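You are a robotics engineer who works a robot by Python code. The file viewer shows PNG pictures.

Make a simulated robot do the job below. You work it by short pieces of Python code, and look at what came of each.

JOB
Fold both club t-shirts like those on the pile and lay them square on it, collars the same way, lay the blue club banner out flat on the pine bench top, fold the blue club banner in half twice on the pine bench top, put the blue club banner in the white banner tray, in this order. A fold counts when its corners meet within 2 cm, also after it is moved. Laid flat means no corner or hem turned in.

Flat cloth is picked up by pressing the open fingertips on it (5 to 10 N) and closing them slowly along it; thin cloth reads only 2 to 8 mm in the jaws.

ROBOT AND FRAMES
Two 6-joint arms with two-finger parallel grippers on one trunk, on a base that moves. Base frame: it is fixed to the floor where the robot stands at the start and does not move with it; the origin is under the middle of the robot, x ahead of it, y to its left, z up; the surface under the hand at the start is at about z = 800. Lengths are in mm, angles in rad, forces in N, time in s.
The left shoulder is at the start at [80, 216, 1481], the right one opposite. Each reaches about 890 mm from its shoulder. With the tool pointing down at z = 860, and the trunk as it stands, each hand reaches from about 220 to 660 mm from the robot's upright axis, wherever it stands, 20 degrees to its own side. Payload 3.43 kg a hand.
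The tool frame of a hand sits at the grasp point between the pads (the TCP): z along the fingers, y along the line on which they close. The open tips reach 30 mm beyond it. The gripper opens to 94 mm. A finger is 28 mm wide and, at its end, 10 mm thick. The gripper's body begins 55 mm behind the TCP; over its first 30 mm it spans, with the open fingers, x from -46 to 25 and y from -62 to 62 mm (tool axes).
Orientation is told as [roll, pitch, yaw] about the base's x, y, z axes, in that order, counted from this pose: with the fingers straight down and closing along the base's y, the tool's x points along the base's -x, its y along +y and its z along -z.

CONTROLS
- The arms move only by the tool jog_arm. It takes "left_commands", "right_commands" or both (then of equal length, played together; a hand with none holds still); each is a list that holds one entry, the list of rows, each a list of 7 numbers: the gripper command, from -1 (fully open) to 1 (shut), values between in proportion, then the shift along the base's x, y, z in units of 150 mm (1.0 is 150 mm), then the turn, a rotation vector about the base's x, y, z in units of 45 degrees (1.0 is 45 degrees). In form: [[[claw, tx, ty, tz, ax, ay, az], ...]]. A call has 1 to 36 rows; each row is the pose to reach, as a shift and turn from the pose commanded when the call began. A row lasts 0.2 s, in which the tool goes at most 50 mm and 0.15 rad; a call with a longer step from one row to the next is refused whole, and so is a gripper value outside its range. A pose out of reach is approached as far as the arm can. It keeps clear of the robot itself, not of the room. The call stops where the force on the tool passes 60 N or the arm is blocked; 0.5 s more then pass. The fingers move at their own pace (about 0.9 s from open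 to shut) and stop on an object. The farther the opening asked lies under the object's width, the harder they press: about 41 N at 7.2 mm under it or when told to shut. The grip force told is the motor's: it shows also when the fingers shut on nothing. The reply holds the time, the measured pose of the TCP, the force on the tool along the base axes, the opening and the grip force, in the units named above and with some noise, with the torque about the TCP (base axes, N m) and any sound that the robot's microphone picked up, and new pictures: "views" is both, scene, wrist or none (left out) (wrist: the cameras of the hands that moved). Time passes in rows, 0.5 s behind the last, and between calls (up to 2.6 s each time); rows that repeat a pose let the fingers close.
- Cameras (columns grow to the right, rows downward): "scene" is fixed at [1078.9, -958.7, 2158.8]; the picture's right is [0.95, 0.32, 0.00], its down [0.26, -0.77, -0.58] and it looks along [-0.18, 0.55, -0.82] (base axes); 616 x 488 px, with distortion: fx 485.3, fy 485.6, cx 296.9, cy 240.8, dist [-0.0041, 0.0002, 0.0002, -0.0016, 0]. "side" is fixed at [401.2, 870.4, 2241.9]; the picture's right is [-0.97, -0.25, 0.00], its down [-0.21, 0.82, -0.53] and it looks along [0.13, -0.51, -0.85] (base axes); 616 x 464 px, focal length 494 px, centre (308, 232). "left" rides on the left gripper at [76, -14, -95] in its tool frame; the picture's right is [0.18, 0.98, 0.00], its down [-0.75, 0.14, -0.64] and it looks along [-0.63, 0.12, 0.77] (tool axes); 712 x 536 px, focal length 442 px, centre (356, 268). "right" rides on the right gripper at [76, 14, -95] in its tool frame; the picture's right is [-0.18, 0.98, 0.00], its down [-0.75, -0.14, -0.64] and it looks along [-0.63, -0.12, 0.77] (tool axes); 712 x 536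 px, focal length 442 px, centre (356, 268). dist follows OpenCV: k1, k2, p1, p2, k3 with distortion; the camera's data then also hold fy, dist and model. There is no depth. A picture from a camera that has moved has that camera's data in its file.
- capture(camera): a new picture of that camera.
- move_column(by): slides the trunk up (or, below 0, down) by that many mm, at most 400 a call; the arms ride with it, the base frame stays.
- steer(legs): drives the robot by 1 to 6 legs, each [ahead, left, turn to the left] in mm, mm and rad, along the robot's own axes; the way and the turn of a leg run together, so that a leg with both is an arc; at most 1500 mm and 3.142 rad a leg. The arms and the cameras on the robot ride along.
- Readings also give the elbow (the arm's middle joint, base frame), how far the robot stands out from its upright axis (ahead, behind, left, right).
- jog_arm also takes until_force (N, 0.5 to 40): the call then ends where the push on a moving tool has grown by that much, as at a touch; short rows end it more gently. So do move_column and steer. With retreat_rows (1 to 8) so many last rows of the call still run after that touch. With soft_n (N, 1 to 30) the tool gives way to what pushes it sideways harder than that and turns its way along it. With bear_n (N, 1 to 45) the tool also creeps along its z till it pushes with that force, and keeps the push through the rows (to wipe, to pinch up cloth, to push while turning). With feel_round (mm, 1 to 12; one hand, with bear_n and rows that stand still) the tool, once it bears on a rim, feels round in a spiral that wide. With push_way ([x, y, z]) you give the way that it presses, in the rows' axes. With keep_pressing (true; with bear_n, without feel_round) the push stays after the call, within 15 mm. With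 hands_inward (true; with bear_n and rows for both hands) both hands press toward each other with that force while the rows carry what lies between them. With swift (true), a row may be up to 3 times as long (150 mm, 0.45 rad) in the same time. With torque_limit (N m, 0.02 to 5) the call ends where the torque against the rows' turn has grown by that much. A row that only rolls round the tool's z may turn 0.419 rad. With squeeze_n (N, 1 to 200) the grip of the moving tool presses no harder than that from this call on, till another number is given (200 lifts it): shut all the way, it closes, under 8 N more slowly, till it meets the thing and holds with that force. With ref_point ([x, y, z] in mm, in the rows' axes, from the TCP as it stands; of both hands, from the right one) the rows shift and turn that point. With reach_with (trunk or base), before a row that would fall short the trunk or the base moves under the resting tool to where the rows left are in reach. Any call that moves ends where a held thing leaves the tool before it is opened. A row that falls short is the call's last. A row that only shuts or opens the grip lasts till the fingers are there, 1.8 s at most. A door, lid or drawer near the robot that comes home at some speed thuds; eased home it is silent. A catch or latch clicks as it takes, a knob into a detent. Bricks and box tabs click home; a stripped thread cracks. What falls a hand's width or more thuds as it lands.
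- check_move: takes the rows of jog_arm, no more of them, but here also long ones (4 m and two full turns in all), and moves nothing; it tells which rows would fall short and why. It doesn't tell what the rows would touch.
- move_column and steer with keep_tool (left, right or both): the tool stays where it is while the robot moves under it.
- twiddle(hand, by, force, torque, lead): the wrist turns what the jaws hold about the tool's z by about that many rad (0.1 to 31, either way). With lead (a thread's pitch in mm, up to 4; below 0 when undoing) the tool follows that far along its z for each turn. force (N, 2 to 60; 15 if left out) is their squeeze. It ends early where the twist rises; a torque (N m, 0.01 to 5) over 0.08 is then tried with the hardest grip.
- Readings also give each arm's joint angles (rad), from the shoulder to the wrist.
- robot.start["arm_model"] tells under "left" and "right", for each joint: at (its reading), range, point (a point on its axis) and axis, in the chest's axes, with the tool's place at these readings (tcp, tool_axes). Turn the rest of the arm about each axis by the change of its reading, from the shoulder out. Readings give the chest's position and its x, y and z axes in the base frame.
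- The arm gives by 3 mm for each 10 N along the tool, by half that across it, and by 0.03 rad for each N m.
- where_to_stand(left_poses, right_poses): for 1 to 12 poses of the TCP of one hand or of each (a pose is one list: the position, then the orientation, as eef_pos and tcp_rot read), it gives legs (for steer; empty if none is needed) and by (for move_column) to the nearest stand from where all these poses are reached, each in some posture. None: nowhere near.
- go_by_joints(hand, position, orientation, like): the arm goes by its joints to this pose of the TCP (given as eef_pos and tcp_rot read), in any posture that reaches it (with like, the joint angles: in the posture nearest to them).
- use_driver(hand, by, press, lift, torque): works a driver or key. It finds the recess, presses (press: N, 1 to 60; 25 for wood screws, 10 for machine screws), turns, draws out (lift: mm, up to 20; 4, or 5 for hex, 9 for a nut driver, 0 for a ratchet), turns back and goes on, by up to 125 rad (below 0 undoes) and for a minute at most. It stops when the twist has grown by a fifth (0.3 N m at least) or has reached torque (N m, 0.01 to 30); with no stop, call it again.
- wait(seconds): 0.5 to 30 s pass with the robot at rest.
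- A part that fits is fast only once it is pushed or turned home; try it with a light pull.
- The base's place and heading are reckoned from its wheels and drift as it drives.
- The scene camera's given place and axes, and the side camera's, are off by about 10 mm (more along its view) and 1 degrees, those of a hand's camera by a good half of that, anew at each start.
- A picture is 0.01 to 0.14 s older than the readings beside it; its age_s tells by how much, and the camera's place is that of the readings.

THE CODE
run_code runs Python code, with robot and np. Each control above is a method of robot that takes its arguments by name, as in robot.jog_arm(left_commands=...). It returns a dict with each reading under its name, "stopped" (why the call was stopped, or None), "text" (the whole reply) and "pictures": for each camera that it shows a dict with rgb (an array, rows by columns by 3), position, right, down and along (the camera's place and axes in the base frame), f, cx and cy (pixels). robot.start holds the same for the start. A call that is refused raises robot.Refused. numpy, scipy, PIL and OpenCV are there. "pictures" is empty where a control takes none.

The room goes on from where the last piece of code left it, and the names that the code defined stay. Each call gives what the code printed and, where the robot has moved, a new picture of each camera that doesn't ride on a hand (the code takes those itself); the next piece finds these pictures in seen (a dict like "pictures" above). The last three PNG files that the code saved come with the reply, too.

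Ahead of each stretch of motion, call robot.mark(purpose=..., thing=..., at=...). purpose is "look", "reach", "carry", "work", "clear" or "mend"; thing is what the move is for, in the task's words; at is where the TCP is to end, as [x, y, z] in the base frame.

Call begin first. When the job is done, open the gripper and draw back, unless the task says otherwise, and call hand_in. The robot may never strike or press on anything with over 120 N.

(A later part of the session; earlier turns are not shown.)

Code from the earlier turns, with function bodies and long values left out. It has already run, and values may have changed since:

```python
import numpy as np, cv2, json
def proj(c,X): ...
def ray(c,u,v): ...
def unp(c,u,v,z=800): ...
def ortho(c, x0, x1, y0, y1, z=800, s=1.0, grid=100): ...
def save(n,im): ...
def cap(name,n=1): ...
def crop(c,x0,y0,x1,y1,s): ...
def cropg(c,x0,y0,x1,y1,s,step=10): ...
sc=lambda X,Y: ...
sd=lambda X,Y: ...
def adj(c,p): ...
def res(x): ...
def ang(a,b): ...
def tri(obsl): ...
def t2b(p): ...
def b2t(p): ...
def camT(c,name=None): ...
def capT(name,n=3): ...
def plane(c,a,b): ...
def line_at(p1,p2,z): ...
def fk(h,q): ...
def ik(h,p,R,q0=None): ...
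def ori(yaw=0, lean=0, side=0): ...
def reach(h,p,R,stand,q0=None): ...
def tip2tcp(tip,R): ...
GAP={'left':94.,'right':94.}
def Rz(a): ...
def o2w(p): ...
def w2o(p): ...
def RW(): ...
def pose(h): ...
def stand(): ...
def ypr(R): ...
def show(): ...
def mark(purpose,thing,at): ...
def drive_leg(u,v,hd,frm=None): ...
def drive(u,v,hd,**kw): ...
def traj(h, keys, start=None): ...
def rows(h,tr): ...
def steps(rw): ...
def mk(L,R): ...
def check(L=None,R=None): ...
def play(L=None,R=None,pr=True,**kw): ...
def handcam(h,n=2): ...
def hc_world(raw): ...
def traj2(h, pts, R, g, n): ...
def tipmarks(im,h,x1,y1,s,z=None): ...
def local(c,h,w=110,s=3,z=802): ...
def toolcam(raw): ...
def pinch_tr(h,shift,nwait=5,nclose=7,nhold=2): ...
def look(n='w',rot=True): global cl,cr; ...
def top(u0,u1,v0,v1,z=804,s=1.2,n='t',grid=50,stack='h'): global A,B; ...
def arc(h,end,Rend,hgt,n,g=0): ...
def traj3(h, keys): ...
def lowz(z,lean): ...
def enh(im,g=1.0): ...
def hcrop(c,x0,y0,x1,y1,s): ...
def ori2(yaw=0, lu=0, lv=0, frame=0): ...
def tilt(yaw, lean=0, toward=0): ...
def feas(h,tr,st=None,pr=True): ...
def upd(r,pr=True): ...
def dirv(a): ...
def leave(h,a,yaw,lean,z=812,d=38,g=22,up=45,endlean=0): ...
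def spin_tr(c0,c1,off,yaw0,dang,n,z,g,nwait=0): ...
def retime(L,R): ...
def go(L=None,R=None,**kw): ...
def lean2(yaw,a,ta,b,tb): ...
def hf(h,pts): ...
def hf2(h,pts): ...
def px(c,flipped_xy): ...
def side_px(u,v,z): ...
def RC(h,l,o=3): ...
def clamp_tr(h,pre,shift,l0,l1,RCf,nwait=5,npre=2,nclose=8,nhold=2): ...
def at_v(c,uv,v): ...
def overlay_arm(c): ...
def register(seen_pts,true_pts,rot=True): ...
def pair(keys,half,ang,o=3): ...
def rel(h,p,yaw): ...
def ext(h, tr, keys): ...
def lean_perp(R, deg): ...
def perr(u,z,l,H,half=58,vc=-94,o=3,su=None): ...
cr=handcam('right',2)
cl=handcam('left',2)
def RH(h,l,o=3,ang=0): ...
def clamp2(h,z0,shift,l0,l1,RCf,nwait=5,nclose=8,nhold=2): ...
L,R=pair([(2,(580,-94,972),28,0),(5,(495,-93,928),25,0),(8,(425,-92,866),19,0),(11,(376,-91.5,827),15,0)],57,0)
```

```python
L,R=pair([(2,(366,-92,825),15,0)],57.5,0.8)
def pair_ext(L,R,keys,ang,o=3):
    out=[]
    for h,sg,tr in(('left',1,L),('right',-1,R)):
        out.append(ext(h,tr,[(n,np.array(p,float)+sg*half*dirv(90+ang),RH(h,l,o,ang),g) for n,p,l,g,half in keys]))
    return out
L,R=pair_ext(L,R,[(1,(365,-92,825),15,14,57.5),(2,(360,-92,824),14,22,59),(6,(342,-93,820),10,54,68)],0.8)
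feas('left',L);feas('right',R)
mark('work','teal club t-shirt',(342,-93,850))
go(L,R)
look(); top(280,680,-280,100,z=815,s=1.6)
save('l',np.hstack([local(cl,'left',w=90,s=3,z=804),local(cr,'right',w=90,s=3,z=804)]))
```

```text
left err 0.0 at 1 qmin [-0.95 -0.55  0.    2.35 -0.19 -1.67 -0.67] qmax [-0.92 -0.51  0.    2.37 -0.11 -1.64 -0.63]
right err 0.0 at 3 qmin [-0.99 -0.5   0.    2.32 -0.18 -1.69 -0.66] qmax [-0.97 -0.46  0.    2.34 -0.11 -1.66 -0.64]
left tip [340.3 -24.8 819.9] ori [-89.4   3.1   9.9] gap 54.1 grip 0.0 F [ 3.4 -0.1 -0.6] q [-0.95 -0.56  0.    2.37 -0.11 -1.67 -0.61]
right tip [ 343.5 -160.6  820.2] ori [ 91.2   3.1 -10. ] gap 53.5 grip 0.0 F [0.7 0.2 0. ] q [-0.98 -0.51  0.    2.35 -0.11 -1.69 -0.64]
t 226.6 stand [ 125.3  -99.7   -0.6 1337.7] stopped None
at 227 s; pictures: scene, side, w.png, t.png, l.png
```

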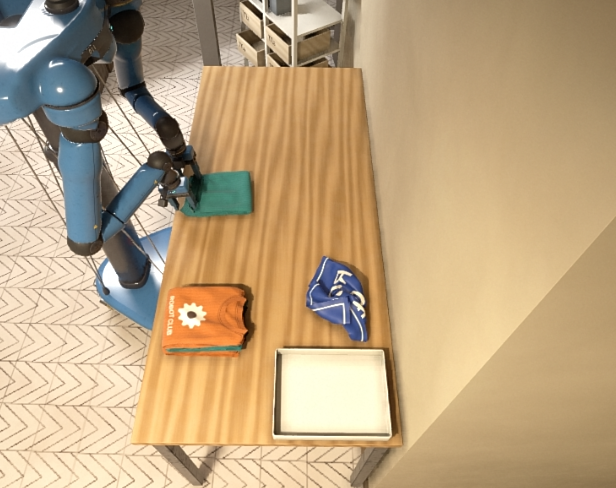

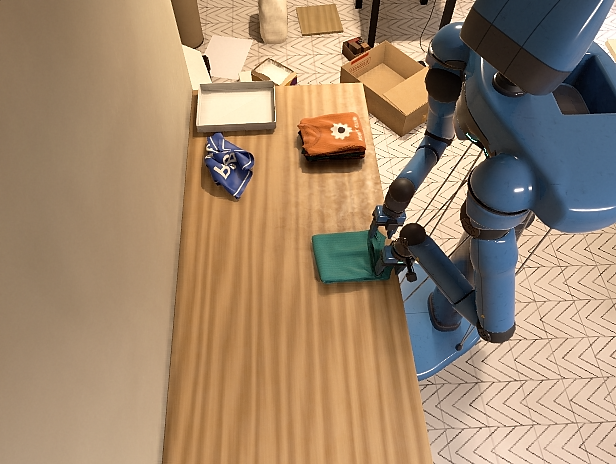

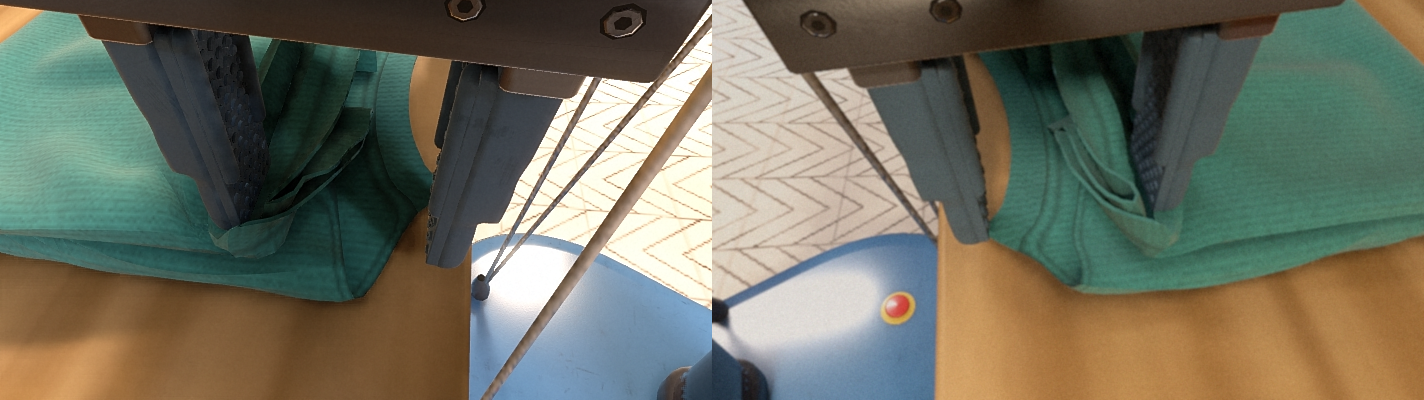

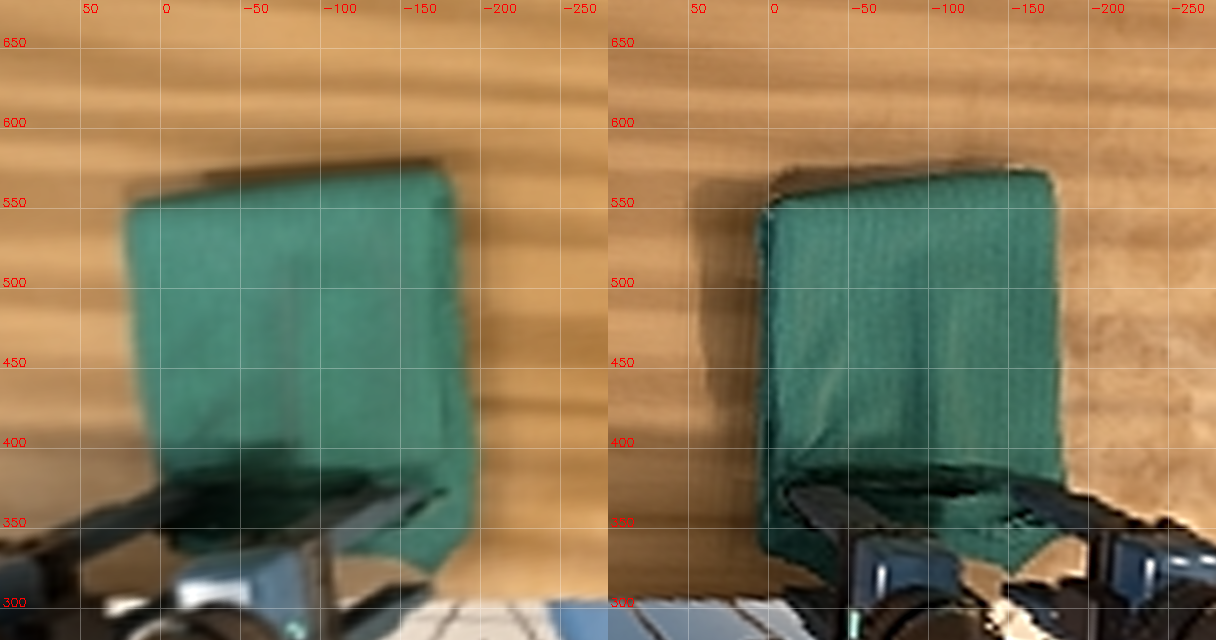

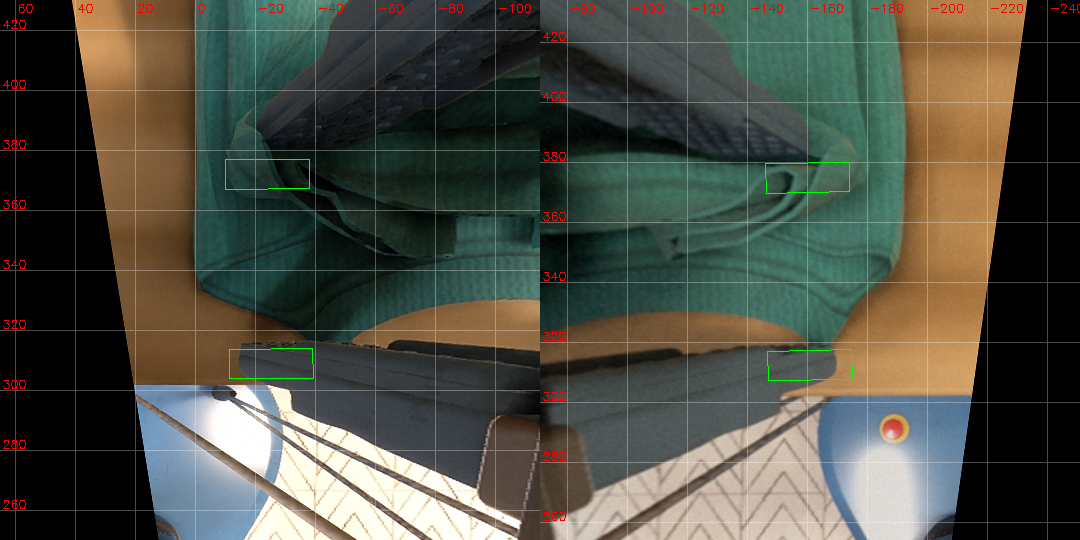

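```python
a=cl['rgb'][::-1,::-1][136:136+400,130:490]; b=cr['rgb'][::-1,::-1][136:136+400,200:560]
im=np.hstack([a,b]); im=cv2.resize(im,None,fx=2.2,fy=2.2,interpolation=cv2.INTER_CUBIC)
save('z',(255*(im/255.)**0.7).astype(np.uint8))
```

```text
at 227 s; pictures: z.png
```

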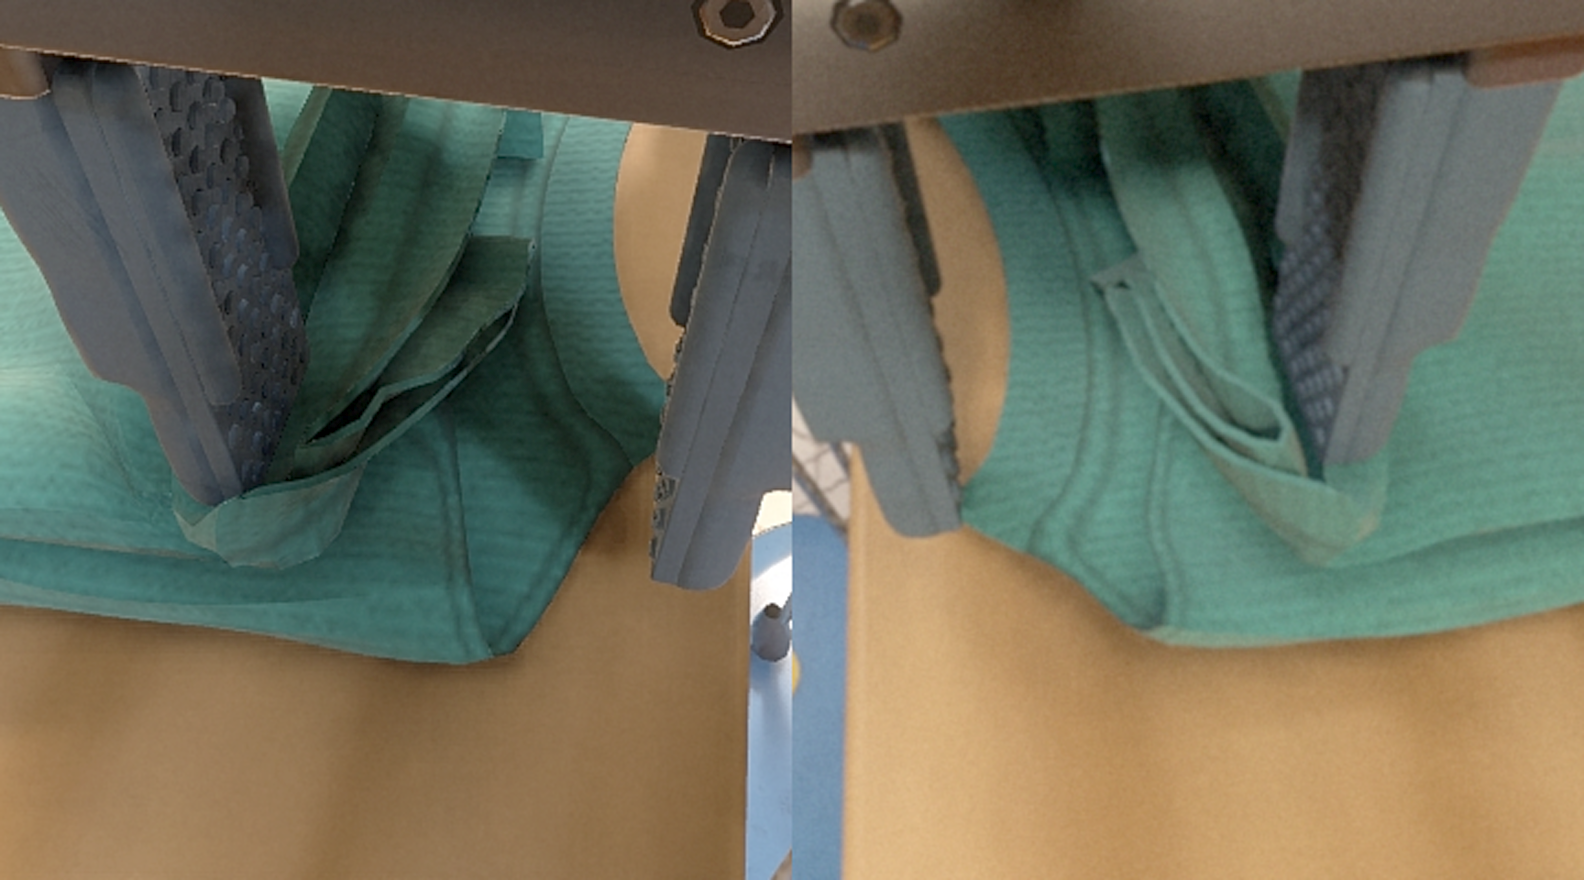

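```python
def pairh(keys,ang,o=3):
    return [traj3(h,[(n,np.array(p,float)+sg*half*dirv(90+ang),RH(h,l,o,ang),g) for n,p,l,g,half in keys]) for h,sg in(('left',1),('right',-1))]
L,R=pairh([(2,(348,-93,821),10,42,63),(5,(362,-93,820),13,14,60),(6,(365,-93,820),14,0,60),(8,(365,-93,820),14,0,60)],0.8)
mark('mend','teal club t-shirt',(349,-93,860))
go(L,R); look()
```

```text
| left_mean force: [2.45, 1.54, -0.53] | right_mean force: [-0.13, -0.82, -0.15]
left tip [364.6 -33.4 820.7] ori [-90.1   3.1  14. ] gap 2.0 grip 41.4 F [ 2.9  0.7 -0.4] q [-0.94 -0.52  0.    2.35 -0.17 -1.63 -0.64]
right tip [ 366. -153.  820.] ori [ 91.3   3.  -13.8] gap 2.6 grip 40.5 F [-0.3 -0.9 -0.1] q [-0.97 -0.48  0.    2.32 -0.16 -1.66 -0.66]
t 228.4 stand [ 125.3  -99.7   -0.6 1337.7] stopped None
at 228 s; pictures: scene, side, w.png
```

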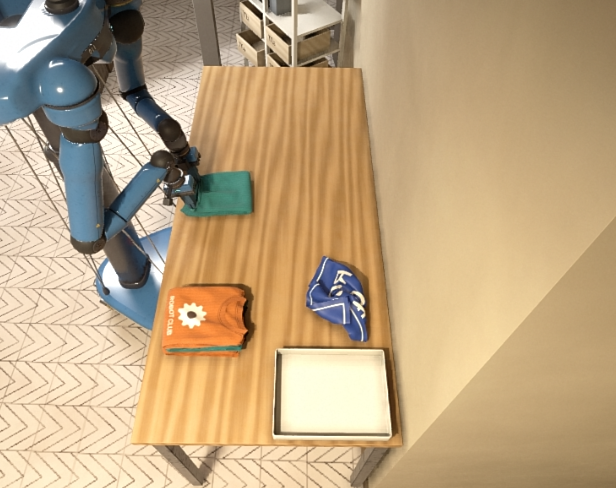

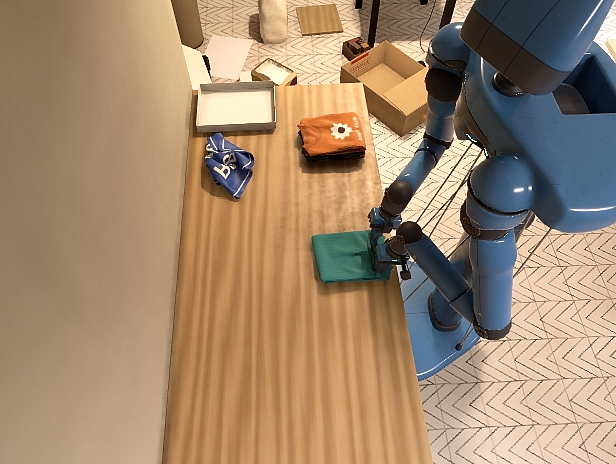

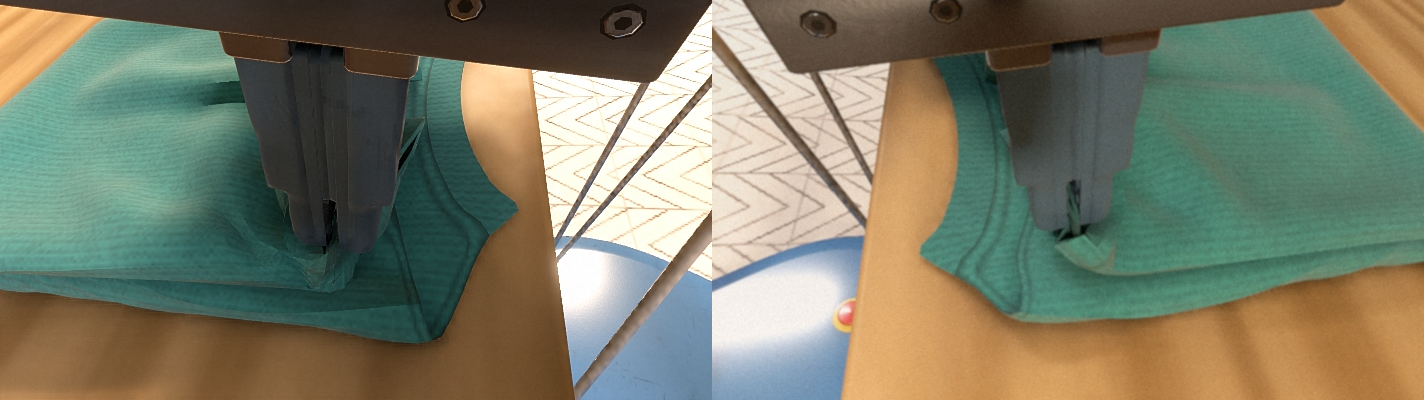

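```python
L,R=pairh([(2,(378,-93,850),16,0,60),(4,(388,-93,878),19,0,60),(7,(371,-93,877),19,0,60),(9,(357,-93,852),16,0,60),(11,(349.5,-93,831),14,0,60)],1.2)
feas('left',L);feas('right',R)
go(L,R)
look(); top(280,680,-280,100,z=815,s=1.6)
save('l',np.hstack([local(cl,'left',w=90,s=3,z=804),local(cr,'right',w=90,s=3,z=804)]))
```

```text
left err 0.0 at 3 qmin [-1.02 -0.54  0.    2.38 -0.26 -1.77 -0.71] qmax [-0.91 -0.47  0.    2.5  -0.18 -1.67 -0.57]
right err 0.0 at 2 qmin [-1.04 -0.49  0.    2.35 -0.25 -1.78 -0.74] qmax [-0.94 -0.42  0.    2.47 -0.17 -1.69 -0.61]
left tip [348.1 -33.1 830.5] ori [-89.5   2.7  14.2] gap 2.0 grip 40.7 F [ 3.5 -1.1  1.6] q [-1.03 -0.55  0.    2.39 -0.19 -1.68 -0.55]
right tip [ 350.7 -153.2  831.3] ori [ 92.    2.8 -14.1] gap 2.6 grip 40.8 F [ 1.8 -0.1  0.1] q [-1.05 -0.5   0.    2.37 -0.18 -1.69 -0.6 ]
t 231.1 stand [ 125.3  -99.7   -0.6 1337.7] stopped None
at 231 s; pictures: scene, side, w.png, t.png, l.png
```

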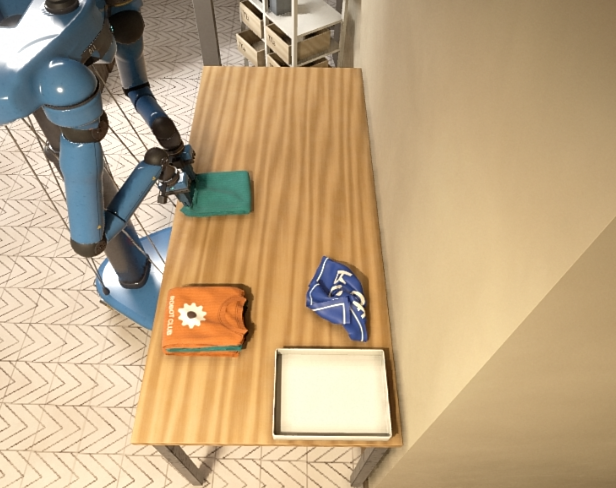

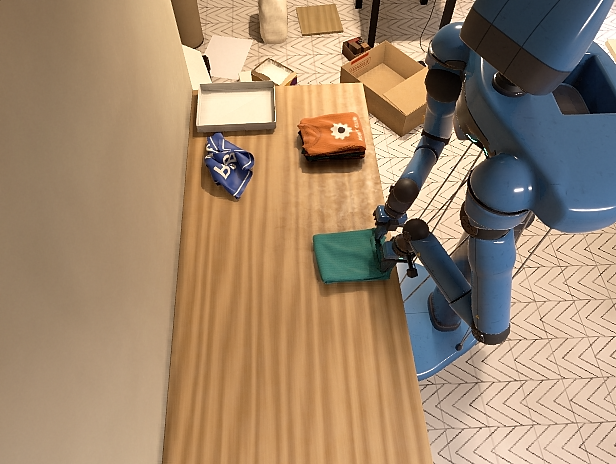

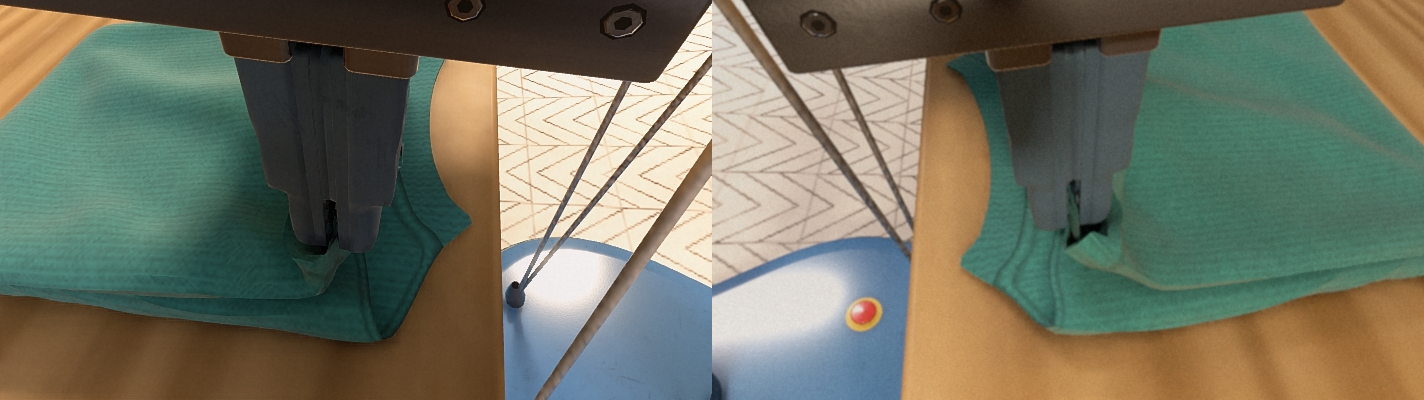

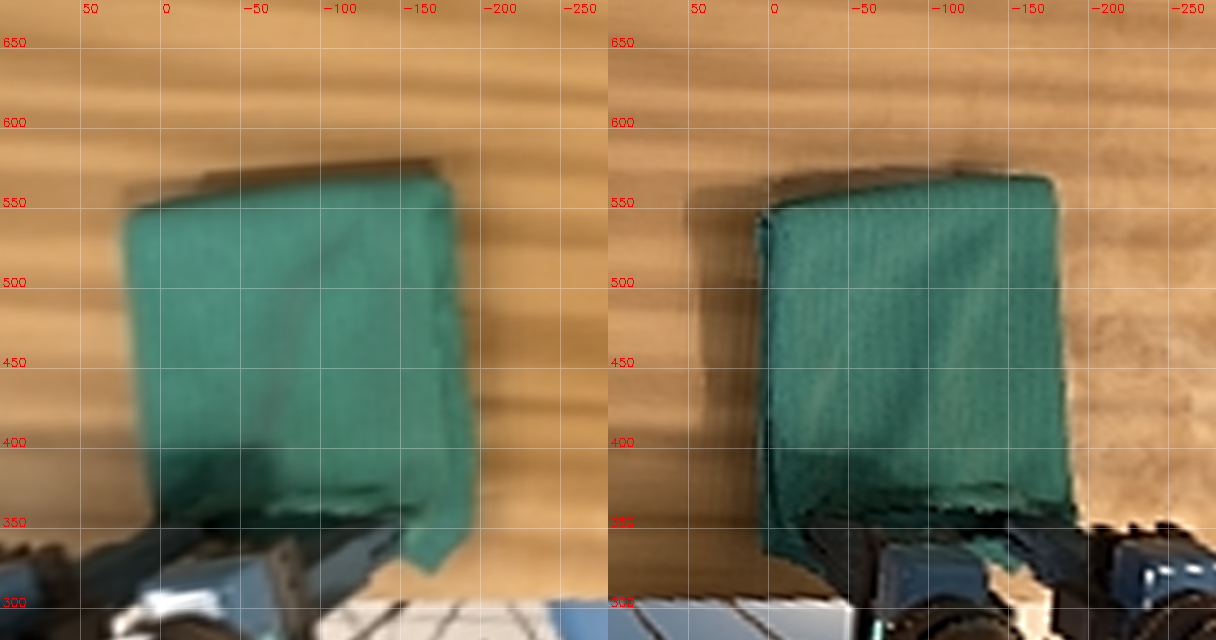

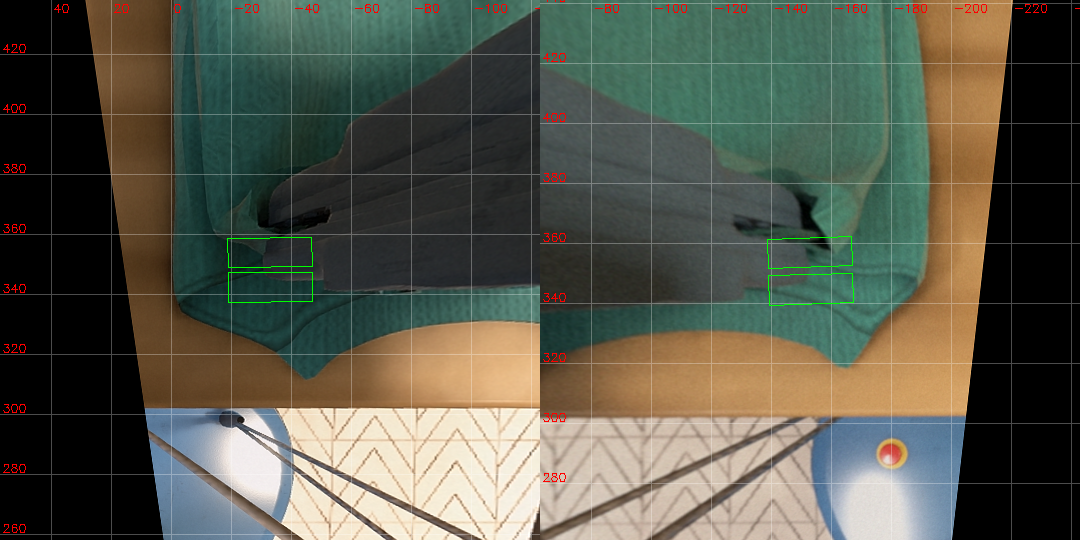

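```python
L,R=pairh([(1,(348,-93,828),14,12,60),(2,(343,-93,828),13,20,60),(4,(333,-93,833),12,28,60),(6,(328,-93.5,848),14,38,63),(9,(334,-94,836),11,44,69)],1.2)
feas('left',L);feas('right',R)
mark('reach','teal club t-shirt',(334,-94,850))
go(L,R)
look(); top(280,680,-280,100,z=815,s=1.6)
save('l',np.hstack([local(cl,'left',w=90,s=3,z=810),local(cr,'right',w=90,s=3,z=810)]))
```

```text
left err 0.0 at 6 qmin [-1.13 -0.57  0.    2.38 -0.2  -1.74 -0.57] qmax [-1.   -0.54  0.    2.46 -0.14 -1.66 -0.47]
right err 0.0 at 6 qmin [-1.13 -0.53  0.    2.35 -0.2  -1.75 -0.62] qmax [-1.02 -0.5   0.    2.43 -0.13 -1.68 -0.52]
Traceback (most recent call last):
  File "code78", line 4, in <module>
    go(L,R)
    ~~^^^^^
  File "code40", line 16, in go
    if 'every row is in reach' not in r['text']: raise RuntimeError(r['text'])
                                                 ^^^^^^^^^^^^^^^^^^^^^^^^^^^^^
RuntimeError: left hand would fall short: row 5, 6, 7 (row 5: the arm would meet the robot's body; short by 5.0 mm and 0.017 rad; another posture of the arm reaches the last pose; with reach_with the robot looks for a place from which the rows are in reach)
right hand would fall short: row 5, 6, 7 (row 5: the arm would meet the robot's body; short by 10.0 mm and 0.017 rad; another posture of the arm reaches the last pose; with reach_with the robot looks for a place from which the rows are in reach)
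at 231 s; pictures: scene, side
```

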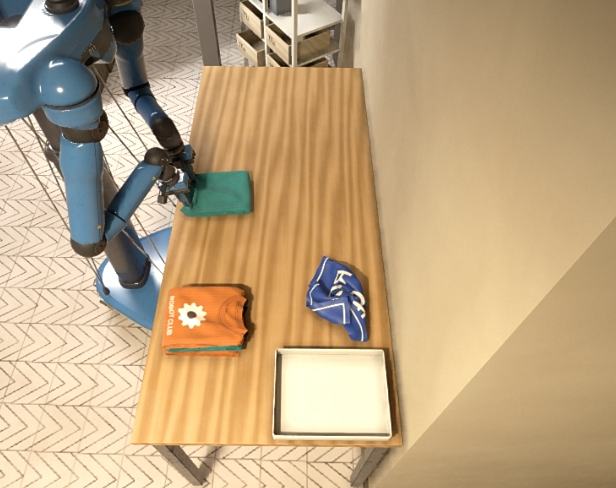

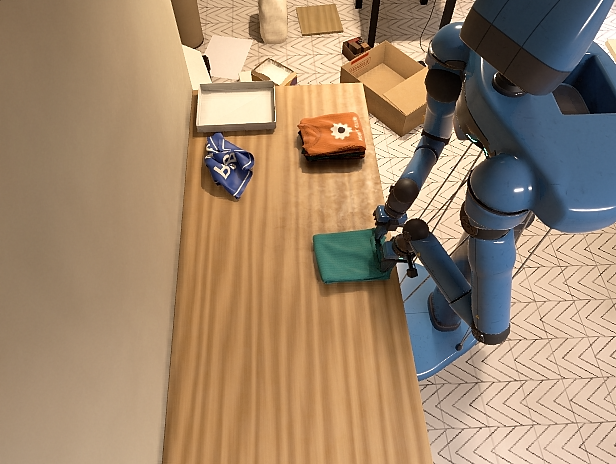

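```python
L,R=pairh([(1,(348,-93,828),13,12,60),(2,(343,-93,828),11,20,60),(4,(334,-93,833),8,28,60),(6,(330,-93.5,847),7,38,63),(9,(334,-94,836),8,44,69)],1.2)
feas('left',L);feas('right',R)
go(L,R)
look(); top(280,680,-280,100,z=815,s=1.6)
save('l',np.hstack([local(cl,'left',w=90,s=3,z=810),local(cr,'right',w=90,s=3,z=810)]))
```

```text
left err 0.0 at 0 qmin [-1.   -0.54  0.    2.38 -0.17 -1.81 -0.63] qmax [-0.94 -0.52  0.    2.44 -0.07 -1.68 -0.58]
right err 0.0 at 0 qmin [-1.02 -0.5   0.    2.35 -0.16 -1.83 -0.67] qmax [-0.96 -0.47  0.    2.42 -0.07 -1.69 -0.62]
left tip [332.7 -25.  836. ] ori [-89.3   3.    7.6] gap 44.9 grip 0.0 F [1.4 0.3 1.6] q [-0.94 -0.55  0.    2.42 -0.08 -1.76 -0.62]
right tip [ 335.5 -163.5  835.5] ori [92.   3.  -8.4] gap 44.9 grip 0.0 F [ 0.3 -0.5  0. ] q [-0.98 -0.51  0.    2.4  -0.09 -1.76 -0.66]
t 236.6 stand [ 125.3  -99.7   -0.6 1337.7] stopped None
at 237 s; pictures: scene, side, w.png, t.png, l.png
```

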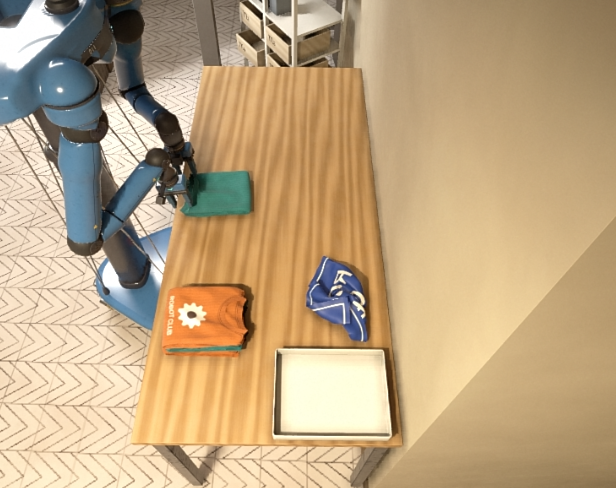

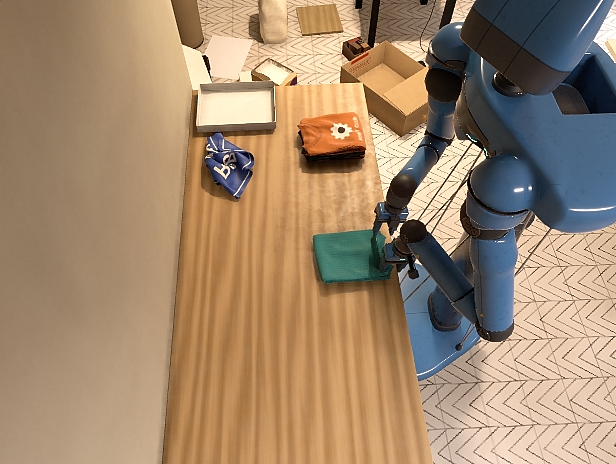

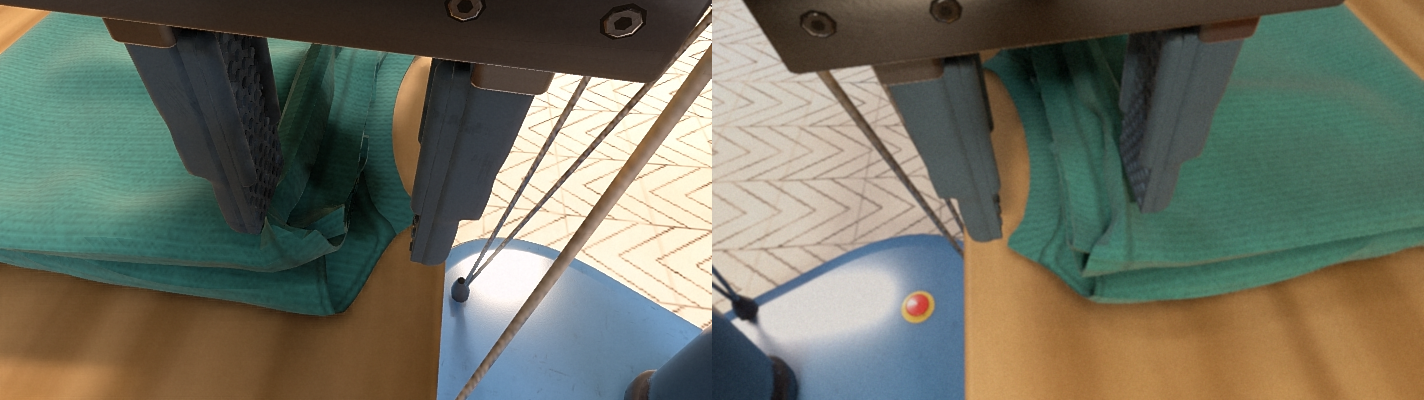

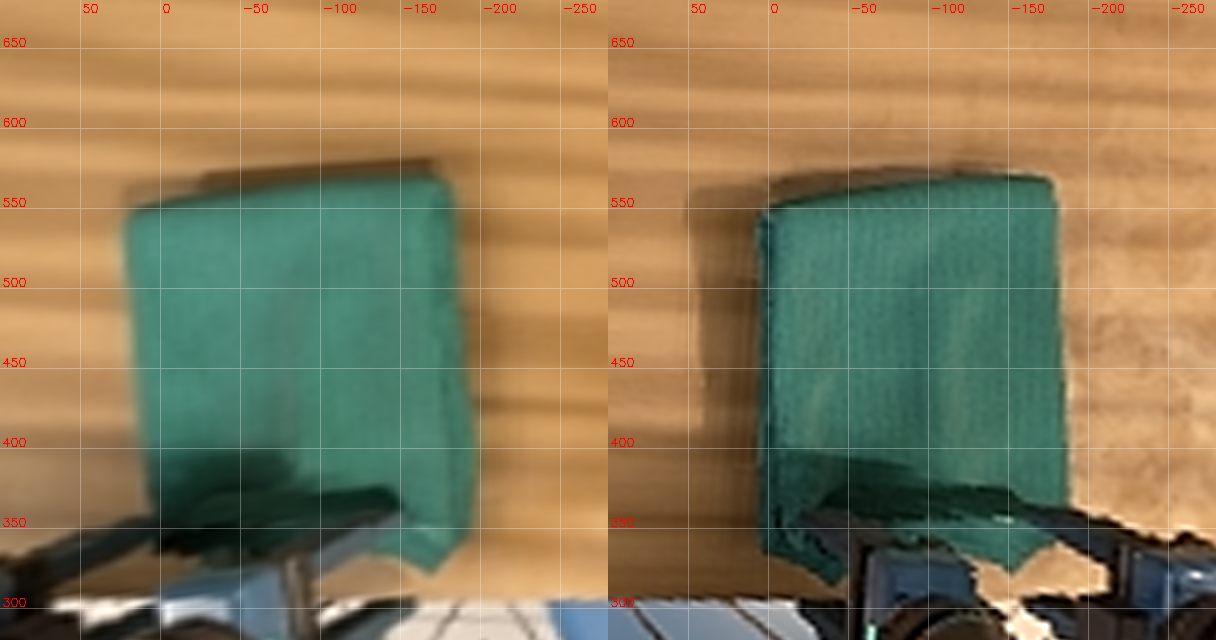

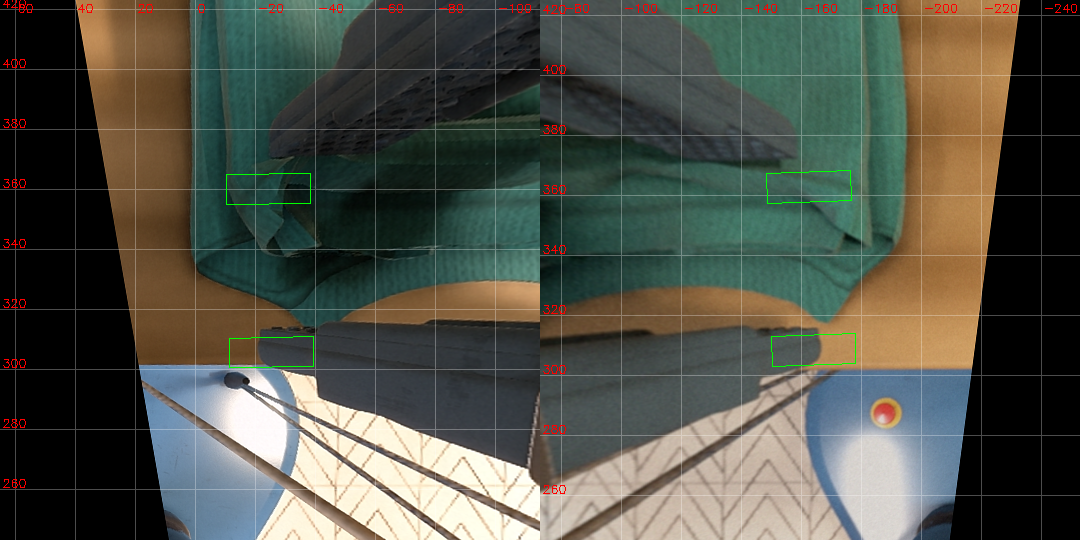

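```python
def zoom2(xl=(130,490),xr=(200,560),y=(0,400),f=2.2,gam=0.7):
    a=cl['rgb'][::-1,::-1][136+y[0]:136+y[1],xl[0]:xl[1]]; b=cr['rgb'][::-1,::-1][136+y[0]:136+y[1],xr[0]:xr[1]]
    im=np.hstack([a,b]); im=cv2.resize(im,None,fx=f,fy=f,interpolation=cv2.INTER_CUBIC)
    save('z',(255*(im/255.)**gam).astype(np.uint8))
cl=handcam('left',4); cr=handcam('right',4)
zoom2((200,460),(250,510),(20,340),3.2,0.6)
```

```text
at 237 s; pictures: z.png
```

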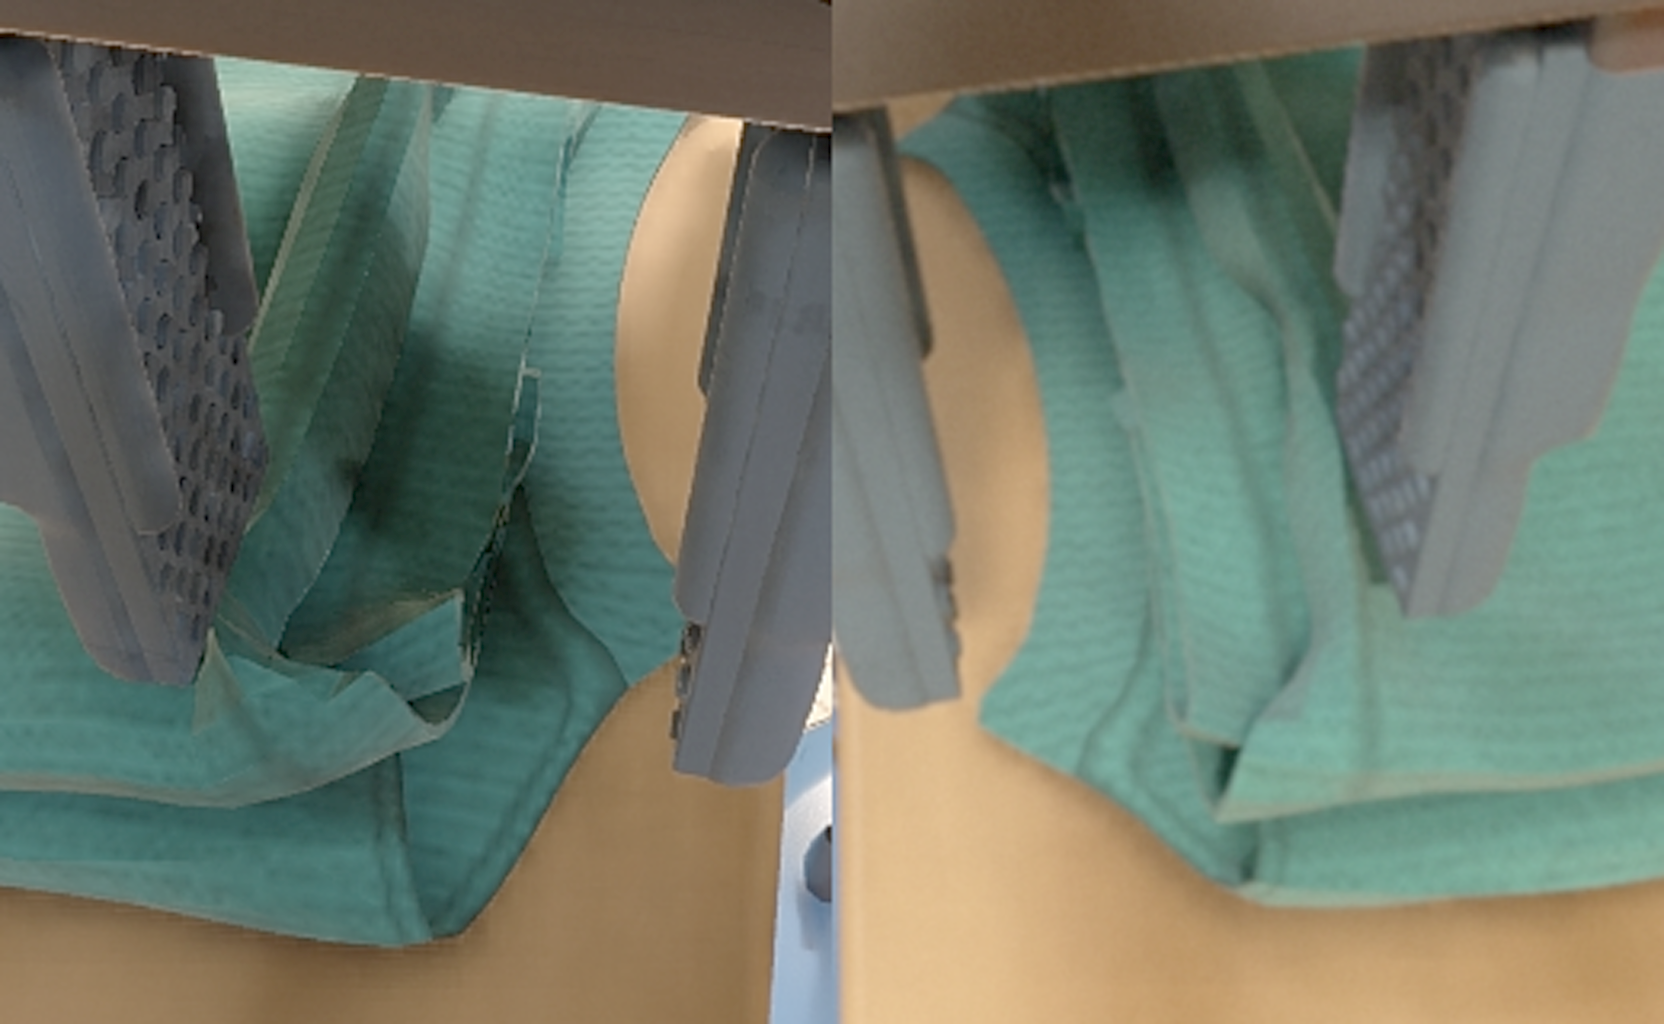

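```python
L,R=pairh([(2,(335,-94,853),9,44,66),(6,(356,-94,850),12,80,56)],1.2)
feas('left',L);feas('right',R)
mark('mend','teal club t-shirt',(356,-94,850))
go(L,R)
look(); zoom2((100,460),(250,610),(20,380),2.3,0.6)
save('l',np.hstack([local(cl,'left',w=90,s=3,z=822),local(cr,'right',w=90,s=3,z=822)]))
```

```text
left err 0.0 at 0 qmin [-0.98 -0.53  0.    2.42 -0.15 -1.8  -0.63] qmax [-0.95 -0.49  0.    2.46 -0.09 -1.77 -0.6 ]
right err 0.0 at 0 qmin [-1.   -0.49  0.    2.4  -0.14 -1.82 -0.67] qmax [-0.98 -0.44  0.    2.44 -0.09 -1.79 -0.65]
left tip [354.9 -37.1 850.3] ori [-89.4   3.   12.2] gap 79.5 grip 0.0 F [ 2.2  0.1 -1.1] q [-0.97 -0.5   0.    2.43 -0.15 -1.77 -0.62]
right tip [ 356.9 -149.1  850.1] ori [ 91.9   2.9 -11.4] gap 79.5 grip 0.1 F [ 0.2 -0.6 -1.4] q [-0.98 -0.44  0.    2.4  -0.13 -1.8  -0.67]
t 238.3 stand [ 125.3  -99.7   -0.6 1337.7] stopped None
at 238 s; pictures: scene, side, w.png, z.png, l.png
```

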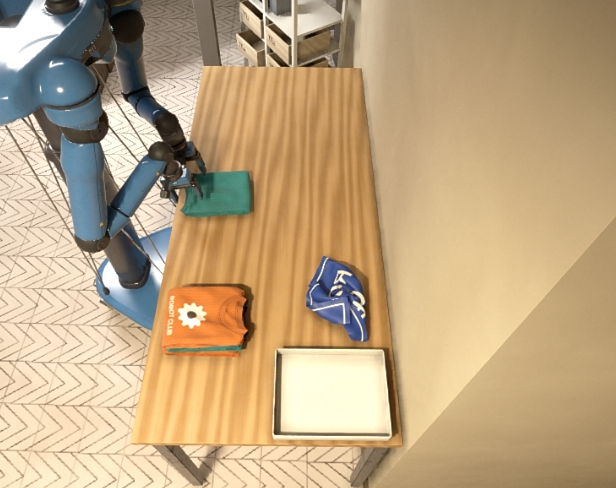

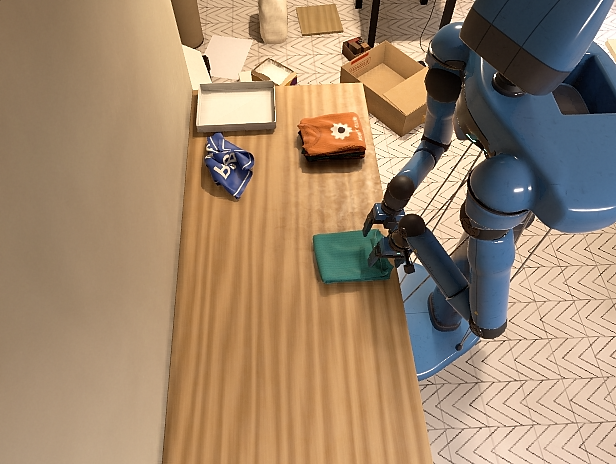

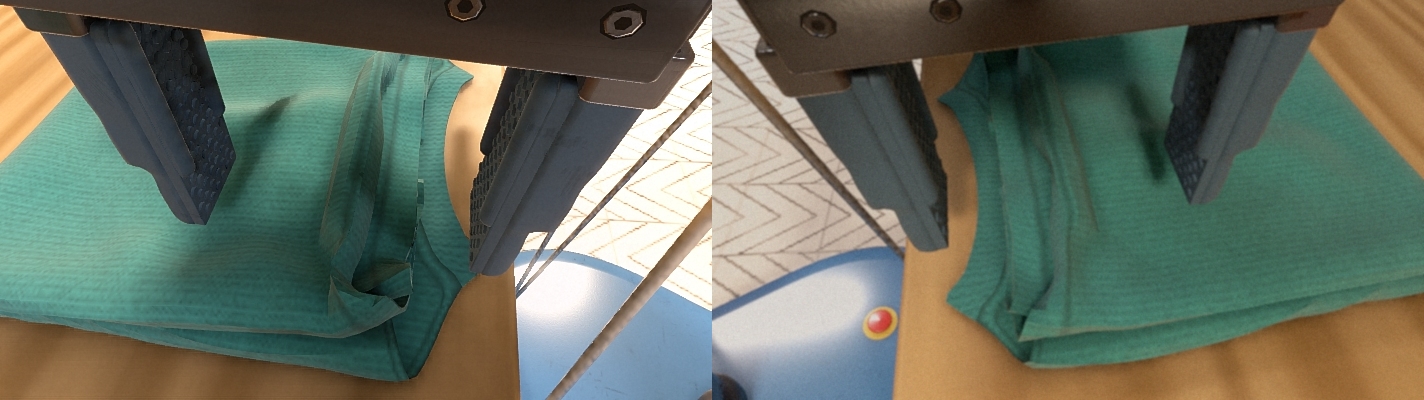

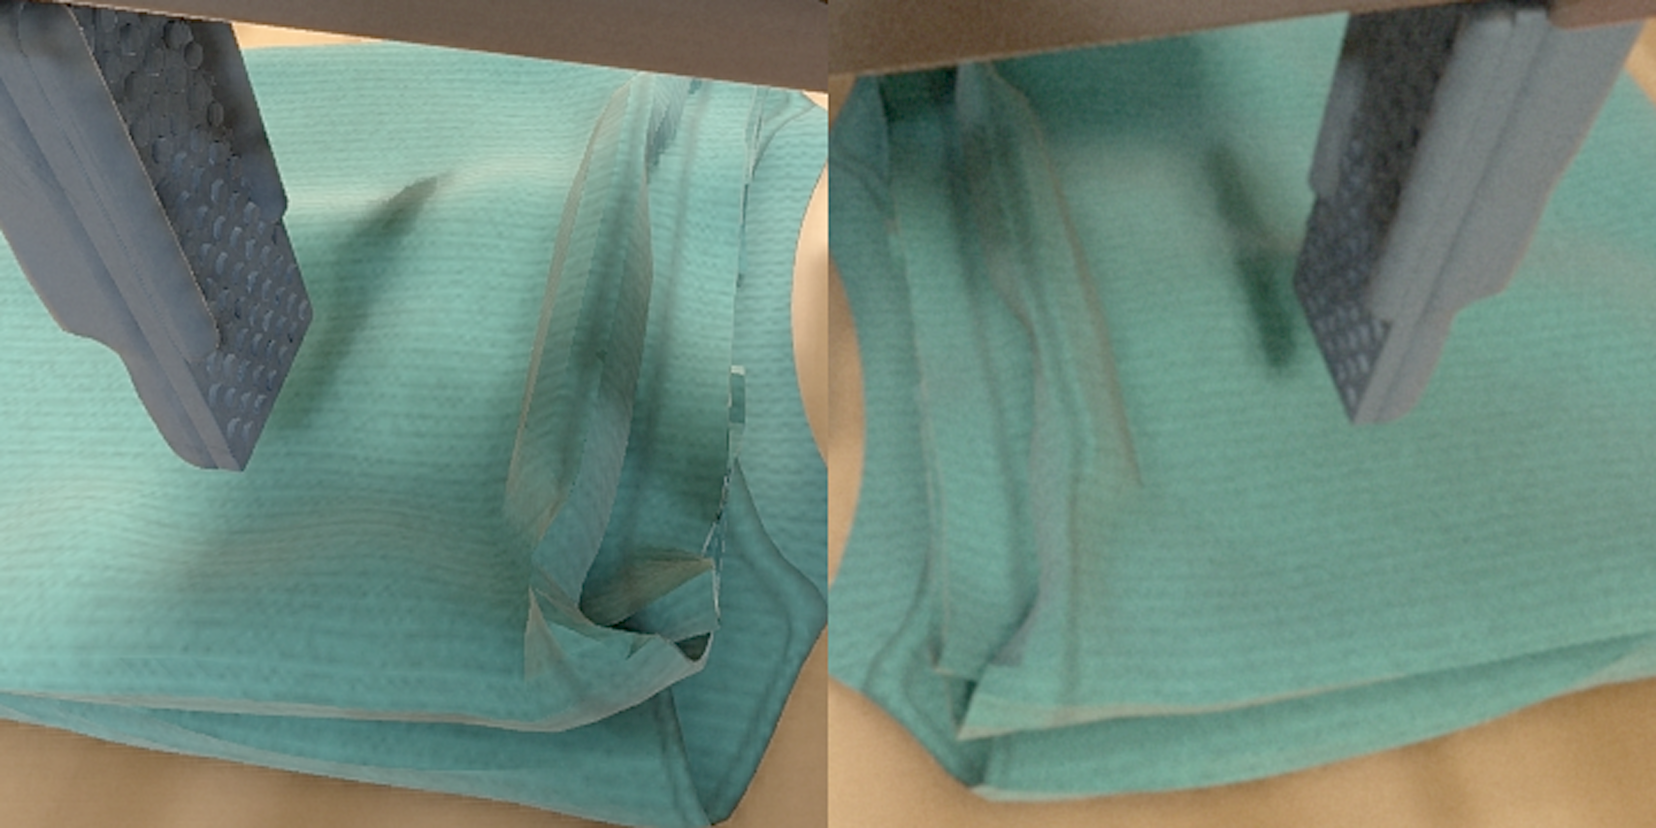

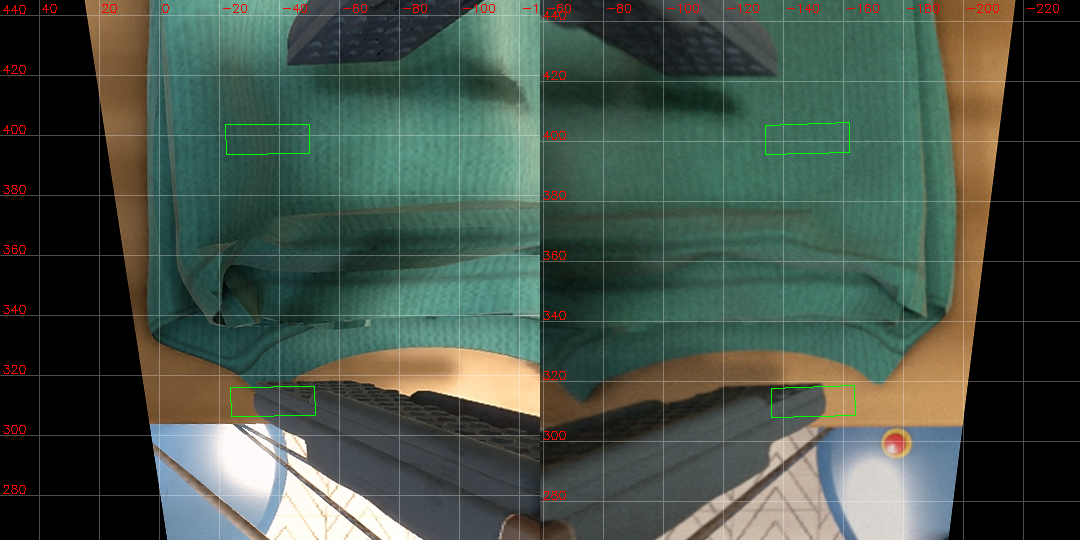

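```python
L,R=pairh([(3,(351,-93.5,815),9,78,56),(9,(332,-93.5,817.5),8.5,38,58)],1.2)
feas('left',L);feas('right',R)
go(L,R)
look(); zoom2((100,460),(250,610),(20,380),2.3,0.6)
save('l',np.hstack([local(cl,'left',w=90,s=3,z=810),local(cr,'right',w=90,s=3,z=810)]))
```

```text
left err 0.0 at 0 qmin [-0.99 -0.53  0.    2.33 -0.13 -1.73 -0.64] qmax [-0.92 -0.5   0.    2.38 -0.1  -1.69 -0.57]
right err 0.0 at 1 qmin [-1.02 -0.49  0.    2.3  -0.12 -1.75 -0.68] qmax [-0.95 -0.45  0.    2.35 -0.09 -1.71 -0.61]
left tip [330.8 -36.  817.1] ori [-89.4   2.9   8.7] gap 37.6 grip 0.0 F [ 4.4  0.5 -0.7] q [-1.02 -0.54  0.    2.35 -0.11 -1.7  -0.55]
right tip [ 333.3 -151.9  817.7] ori [91.6  2.9 -9.1] gap 37.6 grip 0.1 F [ 0.8 -0.6  0.5] q [-1.04 -0.49  0.    2.33 -0.11 -1.71 -0.59]
t 240.6 stand [ 125.3  -99.7   -0.6 1337.7] stopped None
at 241 s; pictures: scene, side, w.png, z.png, l.png
```

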